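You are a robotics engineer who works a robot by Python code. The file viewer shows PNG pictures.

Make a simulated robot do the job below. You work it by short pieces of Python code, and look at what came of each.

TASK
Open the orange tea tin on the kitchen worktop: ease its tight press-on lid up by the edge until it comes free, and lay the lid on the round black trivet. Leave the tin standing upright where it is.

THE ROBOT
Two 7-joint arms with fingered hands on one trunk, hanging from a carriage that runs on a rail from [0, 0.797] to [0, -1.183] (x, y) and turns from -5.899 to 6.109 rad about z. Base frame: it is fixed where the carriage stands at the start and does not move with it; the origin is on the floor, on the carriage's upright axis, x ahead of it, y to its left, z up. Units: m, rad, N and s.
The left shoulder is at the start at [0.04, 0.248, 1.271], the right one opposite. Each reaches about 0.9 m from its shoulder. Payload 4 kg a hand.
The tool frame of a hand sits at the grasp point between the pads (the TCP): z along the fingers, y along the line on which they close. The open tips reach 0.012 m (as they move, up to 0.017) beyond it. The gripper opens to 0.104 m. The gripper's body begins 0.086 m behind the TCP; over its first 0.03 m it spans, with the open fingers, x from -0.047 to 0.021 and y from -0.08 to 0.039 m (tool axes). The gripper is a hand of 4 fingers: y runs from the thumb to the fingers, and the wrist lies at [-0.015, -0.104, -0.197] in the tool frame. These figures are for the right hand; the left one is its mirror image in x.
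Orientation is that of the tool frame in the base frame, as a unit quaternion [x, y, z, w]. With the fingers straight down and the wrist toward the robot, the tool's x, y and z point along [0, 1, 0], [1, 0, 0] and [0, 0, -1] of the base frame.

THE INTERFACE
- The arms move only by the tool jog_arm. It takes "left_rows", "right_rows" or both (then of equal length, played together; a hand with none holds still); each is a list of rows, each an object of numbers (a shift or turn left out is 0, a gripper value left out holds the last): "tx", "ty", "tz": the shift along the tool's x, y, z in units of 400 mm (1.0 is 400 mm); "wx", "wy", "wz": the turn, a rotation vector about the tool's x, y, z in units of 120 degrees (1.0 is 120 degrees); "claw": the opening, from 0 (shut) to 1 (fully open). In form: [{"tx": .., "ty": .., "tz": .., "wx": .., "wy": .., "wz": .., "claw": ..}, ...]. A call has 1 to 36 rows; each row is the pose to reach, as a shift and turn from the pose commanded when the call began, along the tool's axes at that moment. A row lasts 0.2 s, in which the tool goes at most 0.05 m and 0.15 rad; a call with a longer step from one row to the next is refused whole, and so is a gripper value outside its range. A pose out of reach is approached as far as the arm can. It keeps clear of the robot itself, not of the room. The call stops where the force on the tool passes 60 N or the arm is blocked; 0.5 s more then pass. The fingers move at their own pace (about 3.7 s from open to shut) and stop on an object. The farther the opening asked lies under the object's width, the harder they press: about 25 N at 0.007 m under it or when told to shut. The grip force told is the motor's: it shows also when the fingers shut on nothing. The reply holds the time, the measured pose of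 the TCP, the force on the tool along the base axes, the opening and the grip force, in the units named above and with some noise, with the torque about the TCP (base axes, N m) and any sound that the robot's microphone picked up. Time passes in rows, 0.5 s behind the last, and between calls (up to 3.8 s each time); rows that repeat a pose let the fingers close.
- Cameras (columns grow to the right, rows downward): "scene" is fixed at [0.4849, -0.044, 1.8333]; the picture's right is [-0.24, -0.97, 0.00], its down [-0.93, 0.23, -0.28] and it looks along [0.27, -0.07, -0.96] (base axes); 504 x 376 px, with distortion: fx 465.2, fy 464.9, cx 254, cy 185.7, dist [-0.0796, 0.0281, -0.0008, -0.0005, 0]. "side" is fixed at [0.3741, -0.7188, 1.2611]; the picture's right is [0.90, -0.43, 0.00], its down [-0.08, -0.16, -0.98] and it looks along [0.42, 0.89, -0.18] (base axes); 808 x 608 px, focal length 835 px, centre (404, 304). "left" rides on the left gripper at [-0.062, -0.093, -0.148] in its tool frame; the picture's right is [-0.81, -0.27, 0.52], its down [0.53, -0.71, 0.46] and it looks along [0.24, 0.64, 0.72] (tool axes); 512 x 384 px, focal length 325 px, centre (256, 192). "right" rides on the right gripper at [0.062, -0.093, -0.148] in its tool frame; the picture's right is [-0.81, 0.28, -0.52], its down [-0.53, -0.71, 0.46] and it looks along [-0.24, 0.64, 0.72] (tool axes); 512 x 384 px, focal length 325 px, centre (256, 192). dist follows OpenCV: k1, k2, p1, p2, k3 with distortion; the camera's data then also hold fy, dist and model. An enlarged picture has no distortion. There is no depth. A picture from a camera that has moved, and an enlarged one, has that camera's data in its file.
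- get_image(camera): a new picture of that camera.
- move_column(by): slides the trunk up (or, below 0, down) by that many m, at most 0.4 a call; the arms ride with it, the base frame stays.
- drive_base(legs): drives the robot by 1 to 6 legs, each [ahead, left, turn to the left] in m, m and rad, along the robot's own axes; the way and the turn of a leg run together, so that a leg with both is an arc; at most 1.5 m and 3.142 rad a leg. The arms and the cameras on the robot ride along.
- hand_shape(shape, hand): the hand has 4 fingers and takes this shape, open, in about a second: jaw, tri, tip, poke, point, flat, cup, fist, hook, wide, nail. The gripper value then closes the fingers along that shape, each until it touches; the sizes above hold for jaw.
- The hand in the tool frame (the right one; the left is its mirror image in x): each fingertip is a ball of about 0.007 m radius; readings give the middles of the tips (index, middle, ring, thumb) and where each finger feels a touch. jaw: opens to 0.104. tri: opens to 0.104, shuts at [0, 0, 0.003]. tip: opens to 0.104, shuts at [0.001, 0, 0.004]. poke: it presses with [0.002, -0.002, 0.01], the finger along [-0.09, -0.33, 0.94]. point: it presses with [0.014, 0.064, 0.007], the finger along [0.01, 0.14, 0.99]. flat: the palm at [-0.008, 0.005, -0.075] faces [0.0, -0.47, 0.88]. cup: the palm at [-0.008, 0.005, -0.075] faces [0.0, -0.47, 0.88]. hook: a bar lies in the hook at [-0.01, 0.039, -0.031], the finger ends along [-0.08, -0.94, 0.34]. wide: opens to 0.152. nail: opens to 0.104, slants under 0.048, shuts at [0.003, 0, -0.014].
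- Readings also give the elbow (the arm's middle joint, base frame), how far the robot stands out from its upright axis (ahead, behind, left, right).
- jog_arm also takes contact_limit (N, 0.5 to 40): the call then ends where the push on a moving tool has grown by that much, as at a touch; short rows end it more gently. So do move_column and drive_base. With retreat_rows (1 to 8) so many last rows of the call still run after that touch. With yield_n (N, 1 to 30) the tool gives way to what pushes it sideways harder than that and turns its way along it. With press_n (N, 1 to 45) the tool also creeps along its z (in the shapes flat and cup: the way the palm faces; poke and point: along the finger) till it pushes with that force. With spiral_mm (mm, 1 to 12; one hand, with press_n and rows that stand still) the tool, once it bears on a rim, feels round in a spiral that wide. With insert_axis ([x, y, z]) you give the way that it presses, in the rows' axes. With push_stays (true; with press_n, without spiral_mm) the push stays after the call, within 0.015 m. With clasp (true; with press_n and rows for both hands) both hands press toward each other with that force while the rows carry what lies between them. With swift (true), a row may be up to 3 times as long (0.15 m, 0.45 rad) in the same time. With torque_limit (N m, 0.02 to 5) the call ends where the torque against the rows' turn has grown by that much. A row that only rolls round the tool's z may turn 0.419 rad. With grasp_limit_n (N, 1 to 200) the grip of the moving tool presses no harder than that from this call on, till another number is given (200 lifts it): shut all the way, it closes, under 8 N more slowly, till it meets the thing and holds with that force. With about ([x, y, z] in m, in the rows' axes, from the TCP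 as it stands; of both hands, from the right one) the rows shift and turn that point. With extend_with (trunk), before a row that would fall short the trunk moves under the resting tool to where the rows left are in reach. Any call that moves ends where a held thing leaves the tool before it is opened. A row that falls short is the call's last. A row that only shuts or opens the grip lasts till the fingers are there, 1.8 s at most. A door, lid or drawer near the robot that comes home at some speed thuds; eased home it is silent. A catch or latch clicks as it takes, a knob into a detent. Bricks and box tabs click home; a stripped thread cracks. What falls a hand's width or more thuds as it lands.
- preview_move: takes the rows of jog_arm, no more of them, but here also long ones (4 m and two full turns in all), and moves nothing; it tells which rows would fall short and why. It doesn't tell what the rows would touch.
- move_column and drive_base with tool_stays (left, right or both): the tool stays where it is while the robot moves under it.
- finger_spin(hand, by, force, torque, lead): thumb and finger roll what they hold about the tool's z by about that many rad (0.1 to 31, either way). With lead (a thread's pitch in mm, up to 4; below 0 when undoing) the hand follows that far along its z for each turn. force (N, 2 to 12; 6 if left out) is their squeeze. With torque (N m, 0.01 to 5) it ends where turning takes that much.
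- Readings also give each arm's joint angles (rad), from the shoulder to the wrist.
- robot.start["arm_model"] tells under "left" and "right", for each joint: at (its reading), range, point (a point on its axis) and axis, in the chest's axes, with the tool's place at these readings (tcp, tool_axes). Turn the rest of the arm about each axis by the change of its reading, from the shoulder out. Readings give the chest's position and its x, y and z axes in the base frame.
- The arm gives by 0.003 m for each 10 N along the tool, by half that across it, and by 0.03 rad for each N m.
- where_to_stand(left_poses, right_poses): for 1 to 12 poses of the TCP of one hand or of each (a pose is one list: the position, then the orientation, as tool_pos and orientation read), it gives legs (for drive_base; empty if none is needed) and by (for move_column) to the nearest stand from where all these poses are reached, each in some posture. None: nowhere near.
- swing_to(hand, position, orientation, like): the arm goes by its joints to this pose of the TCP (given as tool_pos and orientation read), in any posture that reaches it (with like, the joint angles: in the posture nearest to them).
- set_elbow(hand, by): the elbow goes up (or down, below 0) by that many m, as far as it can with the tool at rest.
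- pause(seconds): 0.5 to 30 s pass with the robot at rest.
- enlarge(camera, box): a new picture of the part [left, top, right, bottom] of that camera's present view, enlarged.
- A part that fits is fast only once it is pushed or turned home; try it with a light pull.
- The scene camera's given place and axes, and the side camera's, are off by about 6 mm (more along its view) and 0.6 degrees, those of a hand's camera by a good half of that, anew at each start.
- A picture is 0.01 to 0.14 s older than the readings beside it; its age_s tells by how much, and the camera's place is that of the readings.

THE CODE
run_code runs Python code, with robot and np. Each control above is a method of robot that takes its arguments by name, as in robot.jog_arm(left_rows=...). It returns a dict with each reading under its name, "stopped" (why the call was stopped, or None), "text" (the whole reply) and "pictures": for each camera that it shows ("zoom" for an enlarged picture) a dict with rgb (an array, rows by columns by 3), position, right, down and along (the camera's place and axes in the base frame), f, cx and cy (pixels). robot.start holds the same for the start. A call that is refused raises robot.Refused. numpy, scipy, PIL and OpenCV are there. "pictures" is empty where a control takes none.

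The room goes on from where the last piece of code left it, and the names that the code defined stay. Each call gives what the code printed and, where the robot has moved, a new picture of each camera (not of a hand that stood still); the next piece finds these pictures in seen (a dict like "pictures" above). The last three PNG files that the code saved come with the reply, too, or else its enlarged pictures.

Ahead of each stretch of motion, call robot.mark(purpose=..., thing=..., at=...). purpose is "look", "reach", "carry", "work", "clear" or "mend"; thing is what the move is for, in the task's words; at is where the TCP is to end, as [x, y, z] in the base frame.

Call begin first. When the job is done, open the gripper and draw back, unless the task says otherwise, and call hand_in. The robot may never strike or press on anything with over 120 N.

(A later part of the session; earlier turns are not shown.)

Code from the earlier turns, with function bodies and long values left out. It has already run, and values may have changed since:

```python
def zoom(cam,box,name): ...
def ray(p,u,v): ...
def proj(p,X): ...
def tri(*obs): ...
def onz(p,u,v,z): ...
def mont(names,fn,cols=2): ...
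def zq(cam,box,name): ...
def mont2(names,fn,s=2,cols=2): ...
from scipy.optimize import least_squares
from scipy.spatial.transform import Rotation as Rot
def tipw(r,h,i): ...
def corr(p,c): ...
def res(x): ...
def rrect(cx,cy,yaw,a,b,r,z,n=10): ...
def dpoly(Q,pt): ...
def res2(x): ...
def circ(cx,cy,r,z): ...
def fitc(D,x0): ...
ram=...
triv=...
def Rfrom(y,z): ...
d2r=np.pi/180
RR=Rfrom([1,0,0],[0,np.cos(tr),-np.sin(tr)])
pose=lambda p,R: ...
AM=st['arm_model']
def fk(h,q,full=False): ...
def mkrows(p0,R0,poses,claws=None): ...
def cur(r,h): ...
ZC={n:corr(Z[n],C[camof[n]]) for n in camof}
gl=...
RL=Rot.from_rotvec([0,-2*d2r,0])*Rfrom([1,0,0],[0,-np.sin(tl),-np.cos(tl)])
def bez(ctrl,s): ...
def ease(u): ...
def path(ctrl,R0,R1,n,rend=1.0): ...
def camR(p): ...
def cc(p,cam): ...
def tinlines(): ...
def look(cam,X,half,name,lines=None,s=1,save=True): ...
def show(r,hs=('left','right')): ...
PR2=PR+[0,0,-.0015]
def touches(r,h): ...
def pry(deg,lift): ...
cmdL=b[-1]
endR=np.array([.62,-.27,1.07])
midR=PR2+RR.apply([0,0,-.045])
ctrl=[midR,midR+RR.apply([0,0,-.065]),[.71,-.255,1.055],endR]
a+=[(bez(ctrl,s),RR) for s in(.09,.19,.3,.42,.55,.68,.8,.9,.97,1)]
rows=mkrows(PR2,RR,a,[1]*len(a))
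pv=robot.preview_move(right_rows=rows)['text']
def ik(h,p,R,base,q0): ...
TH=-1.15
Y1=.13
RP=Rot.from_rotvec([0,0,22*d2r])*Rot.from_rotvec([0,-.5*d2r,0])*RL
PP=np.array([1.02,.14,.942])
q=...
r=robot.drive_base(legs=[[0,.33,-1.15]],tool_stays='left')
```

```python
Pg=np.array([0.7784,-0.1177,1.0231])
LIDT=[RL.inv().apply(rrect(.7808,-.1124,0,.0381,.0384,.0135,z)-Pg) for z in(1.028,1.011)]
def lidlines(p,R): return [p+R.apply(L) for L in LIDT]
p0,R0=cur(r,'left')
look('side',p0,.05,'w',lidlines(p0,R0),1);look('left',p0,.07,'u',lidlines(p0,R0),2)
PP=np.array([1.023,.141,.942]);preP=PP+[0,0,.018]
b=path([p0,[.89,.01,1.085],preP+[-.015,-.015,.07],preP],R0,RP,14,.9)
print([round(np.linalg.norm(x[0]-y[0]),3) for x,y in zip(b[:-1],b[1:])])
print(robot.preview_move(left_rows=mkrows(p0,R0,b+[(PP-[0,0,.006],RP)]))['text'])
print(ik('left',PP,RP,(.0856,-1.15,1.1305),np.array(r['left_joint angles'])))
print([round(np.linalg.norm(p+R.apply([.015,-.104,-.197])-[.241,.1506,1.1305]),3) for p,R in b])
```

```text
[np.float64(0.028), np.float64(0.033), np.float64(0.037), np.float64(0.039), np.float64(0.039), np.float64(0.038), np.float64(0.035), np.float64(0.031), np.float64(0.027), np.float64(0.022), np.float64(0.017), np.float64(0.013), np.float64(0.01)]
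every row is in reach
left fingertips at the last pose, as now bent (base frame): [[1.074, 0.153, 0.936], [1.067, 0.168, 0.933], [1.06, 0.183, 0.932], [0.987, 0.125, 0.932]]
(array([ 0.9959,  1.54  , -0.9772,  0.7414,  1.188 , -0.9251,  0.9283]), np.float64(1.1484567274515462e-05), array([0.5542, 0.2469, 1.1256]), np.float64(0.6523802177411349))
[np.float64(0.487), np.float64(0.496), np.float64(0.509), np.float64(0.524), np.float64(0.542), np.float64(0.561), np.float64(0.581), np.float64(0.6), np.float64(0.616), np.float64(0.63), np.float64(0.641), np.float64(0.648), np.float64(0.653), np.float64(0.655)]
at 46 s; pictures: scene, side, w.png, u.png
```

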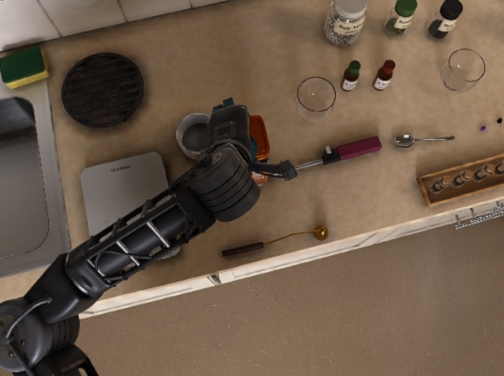

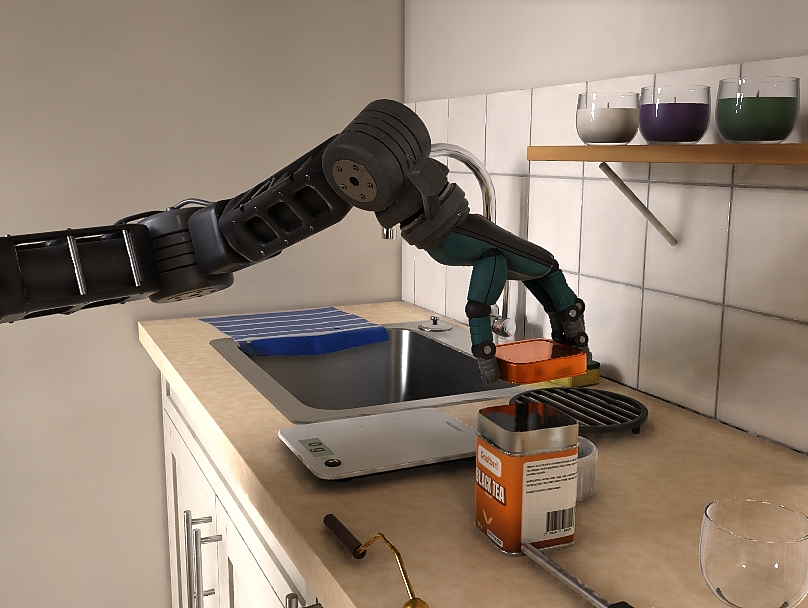

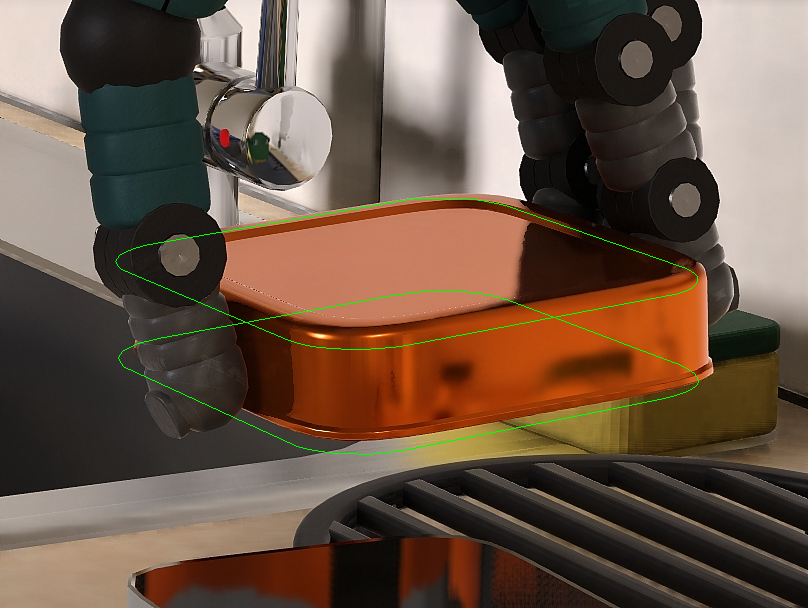

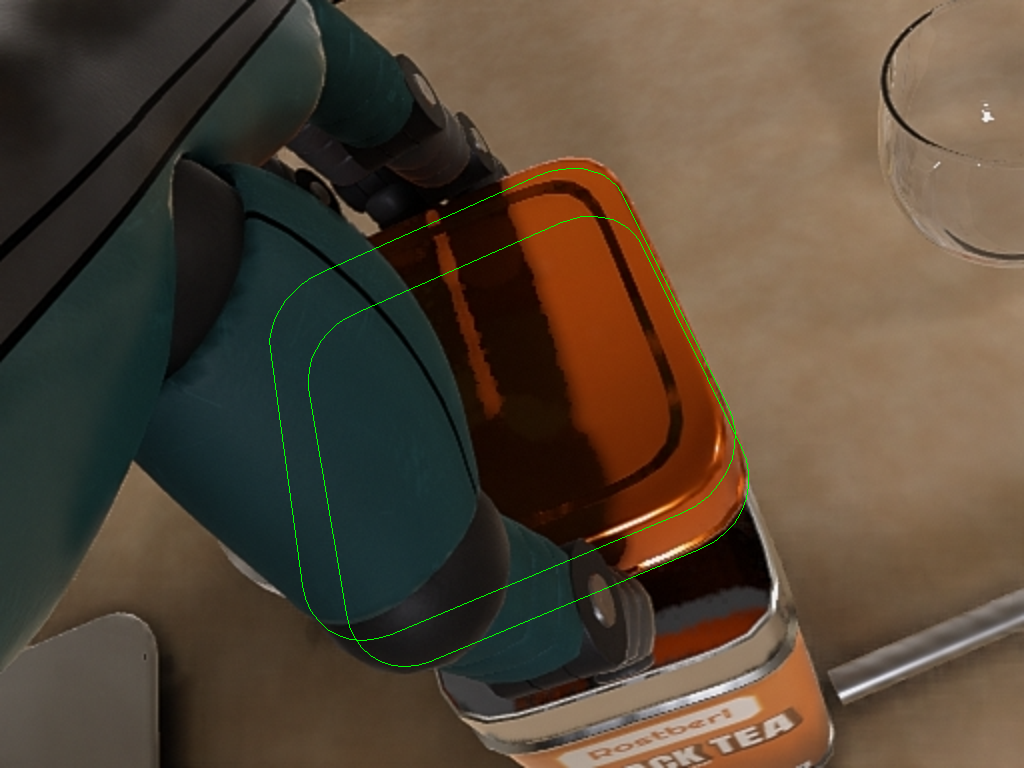

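```python
robot.mark(purpose='carry',thing='lid of the tea tin',at=[float(v) for v in PP])
r=robot.jog_arm(left_rows=mkrows(p0,R0,b));show(r,('left',))
if r['stopped'] is None and r['left_opening']>.06:
    p1,R1=cur(r,'left')
    b2=[(preP-[0,0,d],RP) for d in(.004,.008,.011,.013,.015,.017,.019,.021,.023,.025,.027)]
    r=robot.jog_arm(left_rows=mkrows(preP,RP,b2),contact_limit=3);show(r,('left',))
    p1,R1=cur(r,'left');touches(r,'left')
    look('side',p1,.07,'w',None,1);look('left',p1,.09,'u',None,2);look('scene',p1,.13,'v',None,2)
```

```text
t 50.7 stopped: None
   left_tool_pos: [1.0258, 0.1424, 0.9607]
   left_orientation: [0.558, 0.82, -0.051, 0.114]
   left_wrist_force: [0.1, 0.9, -0.6]
   left_moment: [-0.02, 0.0, 0.04]
   left_opening: 0.0724
   left_gripper_force: 25.0
   left_fingertips: [[-0.0057, 0.0494, 0.0046], [0.0114, 0.0483, 0.004], [0.0266, 0.0482, 0.0003], [0.0, -0.0419, 0.0035]]
   left_touch: [[-0.0063, 0.0439, -0.003], [0.0111, 0.044, 0.0037], [0.0259, 0.0442, 0.001], [-0.0001, -0.0375, 0.0032]]
   left_elbow: [0.554, 0.243, 1.1249]
   robot x, y, heading: [-0.0049, 0.0876, -1.15]
   chest position: [-0.0014, 0.0858, 1.1305]
t 53.0 stopped: stopped in row 8 (left hand): the force on the tool changed by as much as was asked; the commanded pose now lies on the row's line, as far along as the tool got
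   left_tool_pos: [1.0259, 0.1416, 0.9473]
   left_orientation: [0.559, 0.82, -0.05, 0.113]
   left_wrist_force: [-0.3, -1.0, -0.9]
   left_moment: [0.0, -0.02, 0.01]
   left_opening: 0.0717
   left_gripper_force: 24.9
   left_fingertips: [[-0.0049, 0.05, 0.0051], [0.0121, 0.0477, 0.004], [0.0283, 0.0479, -0.0005], [-0.001, -0.0417, 0.0028]]
   left_touch: [[-0.006, 0.044, -0.0027], [0.0124, 0.0442, 0.0043], [0.0273, 0.0437, -0.0008], [-0.001, -0.0373, 0.0035]]
   left_elbow: [0.5537, 0.2425, 1.1256]
   robot x, y, heading: [-0.0049, 0.0876, -1.15]
   chest position: [-0.0012, 0.0858, 1.1304]
   stopped in row 8 (left hand): the force on the tool changed by as much as was asked; the commanded pose now lies on the row's line, as far along as the tool got
left tips [[1.0747, 0.1546, 0.9458], [1.0664, 0.1694, 0.9426], [1.0604, 0.1851, 0.9431], [0.9879, 0.1247, 0.943]]
left touch [[1.0685, 0.153, 0.9533], [1.0631, 0.1683, 0.9421], [1.0568, 0.1827, 0.9434], [0.9921, 0.1262, 0.9425]]
at 57 s; pictures: scene, left, side, w.png, u.png, v.png
```

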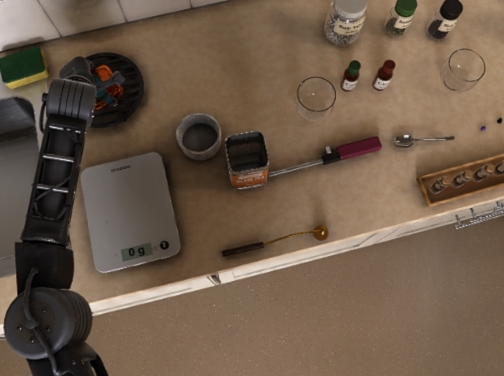

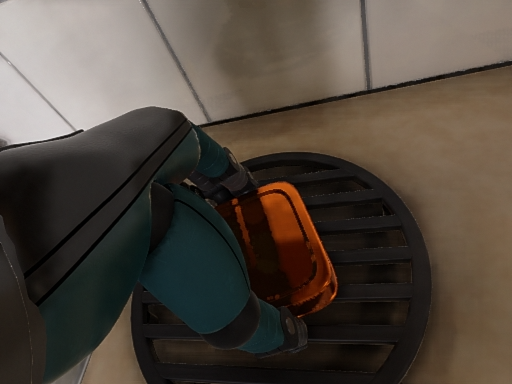

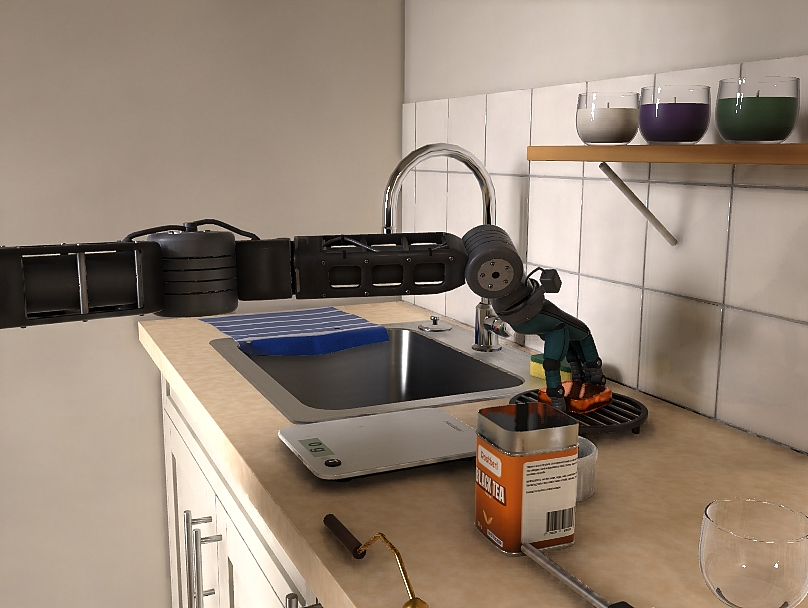

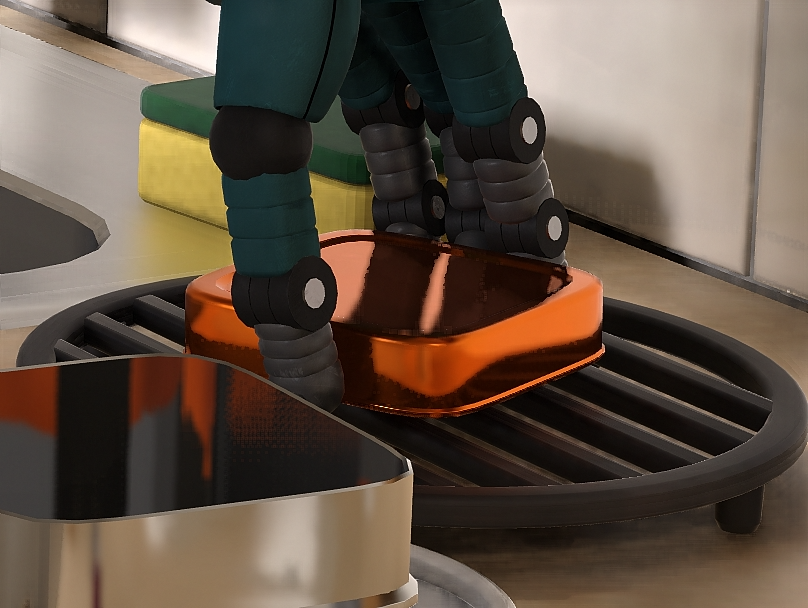

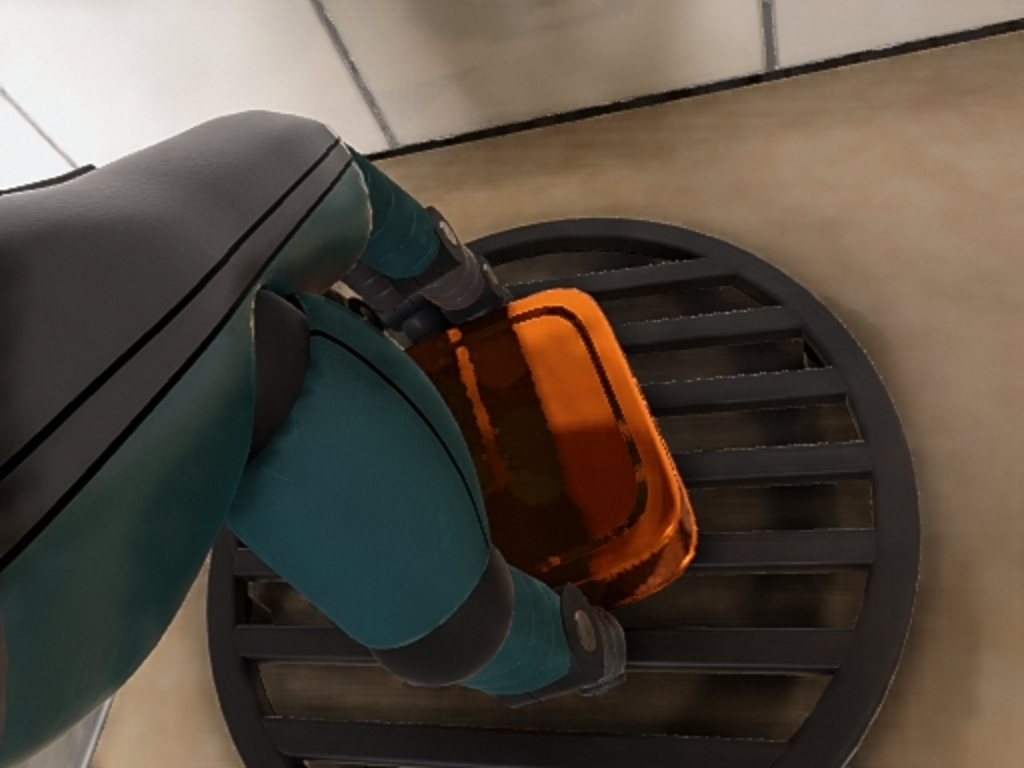

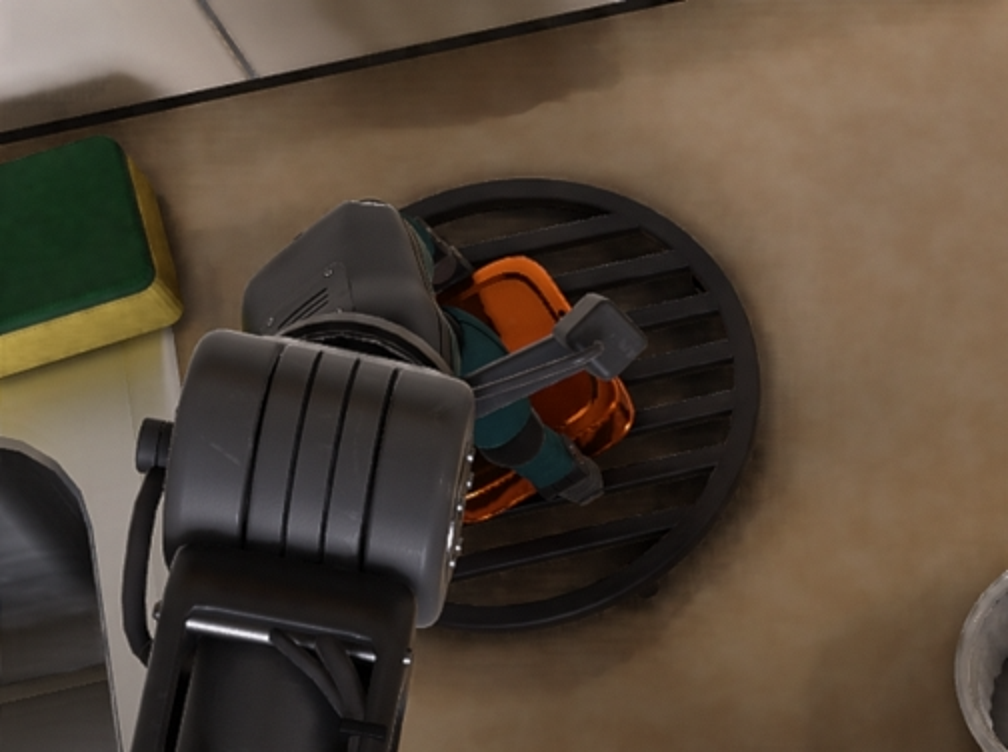

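```python
h=lambda L:[(x/2,y/2) for x,y in L]
fitc({'u':h([(600,250),(700,258),(783,307),(835,366),(866,443),(876,531),(853,630),(790,743),(257,662),(240,580)]),
'w':[(56,342),(90,315),(140,297),(772,402),(757,435),(700,462),(560,485),(420,487)],
'v':h([(560,198),(640,222),(700,275),(735,350),(730,430),(690,515),(600,583),(500,605)])},[1.033,.148,.08,.931])
# lid's lower edge
def lres(x):
    L=rrect(x[0],x[1],22*d2r,.0385,.0385,.0135,x[2]);T=rrect(x[0],x[1],22*d2r,.0378,.0378,.0135,x[2]+.0175);o=[]
    for n,Q,pts in(('w',L,[(360,409),(440,417),(520,390),(590,363),(606,350)]),('w',T,[(190,282),(350,230),(470,247),(570,267),(602,283)]),('u',T,h([(530,295),(570,289),(600,310),(640,385),(672,450)])),('u',L,h([(697,545),(670,585),(620,605)])),('v',L,h([(635,420),(600,449),(490,519)])),('v',T,h([(490,263),(520,256),(550,282)]))):
        o+=[dpoly(proj(ZC[n],Q),np.array(p))*np.linalg.norm(ZC[n]['position']-x)/ZC[n]['f']*1000 for p in pts]
    return np.array(o)
s=least_squares(lres,[1.028,.148,.937],x_scale=.001);print(s.x,s.fun.round(1))
```

```text
[1.0299 0.1448 0.0811 0.9302] [3.7 0.8 0.5 0.1 0.1 0.8 0.9 2.5 1.2 0.3 1.5 0.5 0.1 0.6 0.6 0.6 0.6 1.1 2.7 1.8 0.5 1.5 3.1 1.8 1.2 0.9]
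[1.0271 0.1476 0.9346] [1.7 0.2 1.3 0.6 0.3 0.8 1.7 0.9 0.6 0.6 0.9 0.8 0.3 0.9 0.7 1.3 3.3 2.9 2.5 3.5 2.3 2.8 1.9 1.4]
at 57 s; pictures: none, as the robot has not moved
```

```python
p1,_=cur(r,'left');pd=p1-[0,0,.0025]
endL=np.array([.86,.13,1.07])
up=pd+[0,0,.03]
b=[(pd,RP)]+[(pd+[0,0,d],RP) for d in(.006,.016,.03)]+[(bez([up,up+[-.005,0,.05],[.94,.135,1.06],endL],s),RP) for s in(.12,.25,.39,.53,.67,.8,.91,.98,1)]
rows=mkrows(pd,RP,b,[1]*len(b))
pv=robot.preview_move(left_rows=rows)['text'];print(pv)
if pv.startswith('every'):
    robot.mark(purpose='carry',thing='lid of the tea tin',at=[float(v) for v in pd])
    r=robot.jog_arm(left_rows=mkrows(p1,RP,[(pd,RP)]));show(r,('left',))
    robot.mark(purpose='clear',thing='lid of the tea tin',at=[float(v) for v in endL])
    r=robot.jog_arm(left_rows=rows);show(r,('left',))
    look('side',[.86,-.02,.97],.13,'w',None,1);look('scene',[.9,0,.93],.24,'v',tinlines()[2:]+[circ(*triv),circ(*ram),circ(*gl)],2)
```

```text
every row is in reach
left fingertips at the last pose, as now bent (base frame): [[0.908, 0.142, 1.07], [0.901, 0.157, 1.067], [0.894, 0.173, 1.066], [0.821, 0.113, 1.066]]
t 60.2 stopped: None
   left_tool_pos: [1.0259, 0.1415, 0.9473]
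   left_orientation: [0.558, 0.82, -0.052, 0.113]
   left_wrist_force: [-1.5, 0.7, 5.1]
   left_moment: [0.0, 0.17, -0.01]
   left_opening: 0.0726
   left_gripper_force: 25.1
   left_fingertips: [[-0.0059, 0.0499, 0.0045], [0.011, 0.0483, 0.0041], [0.0281, 0.0482, 0.0011], [0.0, -0.0425, 0.0026]]
   left_touch: [[-0.0058, 0.0439, -0.0033], [0.0126, 0.0447, 0.0055], [0.0266, 0.0438, 0.0008], [0.0006, -0.0387, 0.0039]]
   left_elbow: [0.5537, 0.2425, 1.1256]
   robot x, y, heading: [-0.0049, 0.0877, -1.149]
   chest position: [0.0007, 0.0869, 1.1315]
t 65.2 stopped: None
   left_tool_pos: [0.8574, 0.1293, 1.0691]
   left_orientation: [0.558, 0.821, -0.051, 0.115]
   left_wrist_force: [0.6, 0.9, -1.2]
   left_moment: [-0.01, 0.01, 0.0]
   left_opening: 0.0979
   left_gripper_force: 0.0
   left_fingertips: [[-0.0065, 0.0547, 0.0038], [0.0111, 0.0592, 0.0047], [0.0279, 0.0599, -0.0001], [0.0008, -0.0603, 0.0013]]
   left_elbow: [0.4683, 0.3765, 1.2039]
   robot x, y, heading: [-0.0049, 0.0876, -1.15]
   chest position: [-0.0006, 0.0863, 1.1306]
at 68 s; pictures: scene, left, side, w.png, v.png
```

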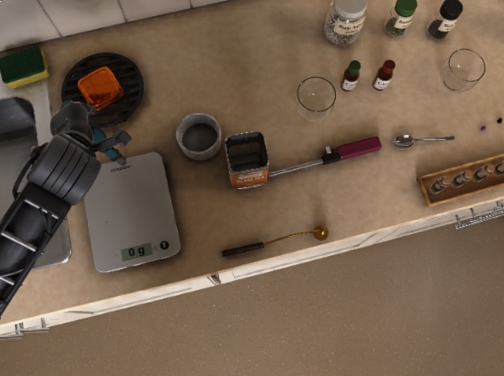

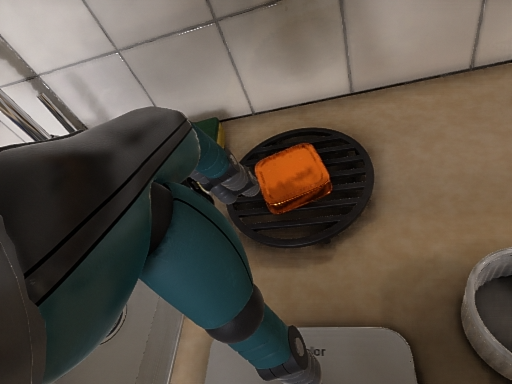

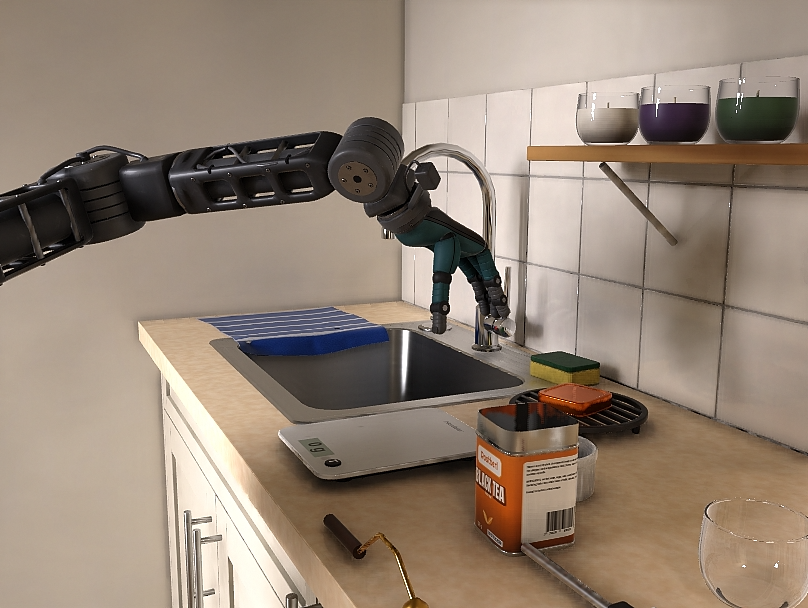

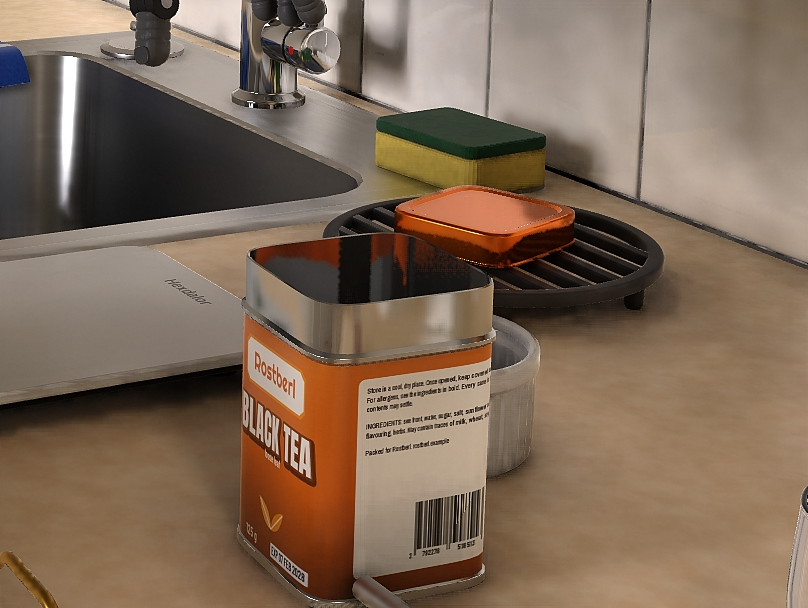

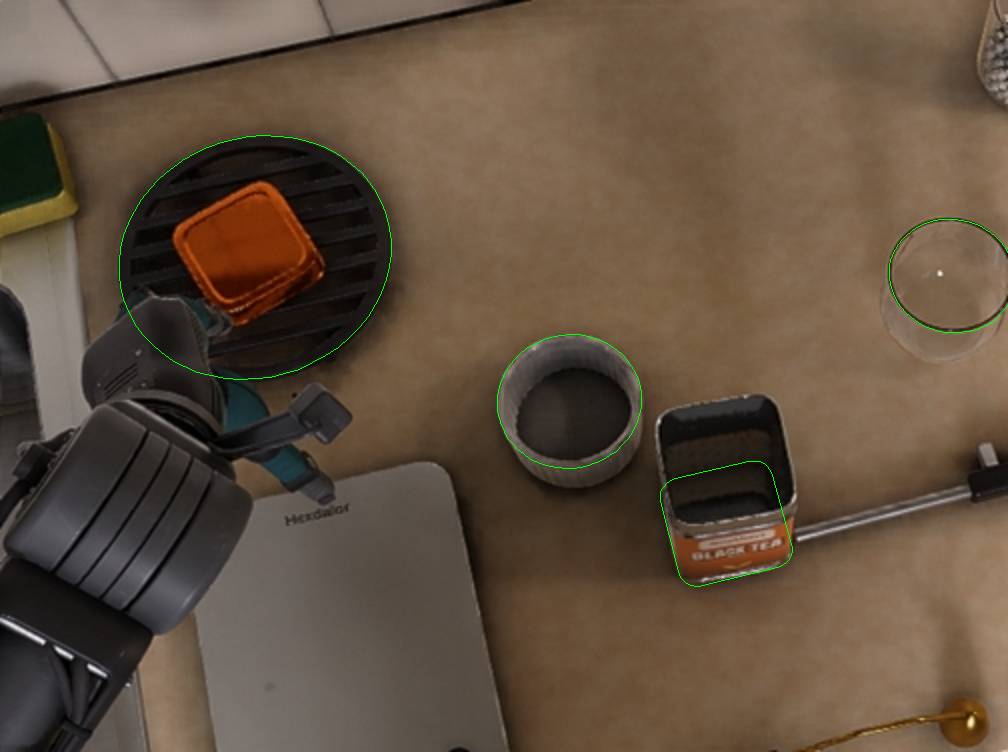

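Request:
hand_in()

```text
Handed in.
```

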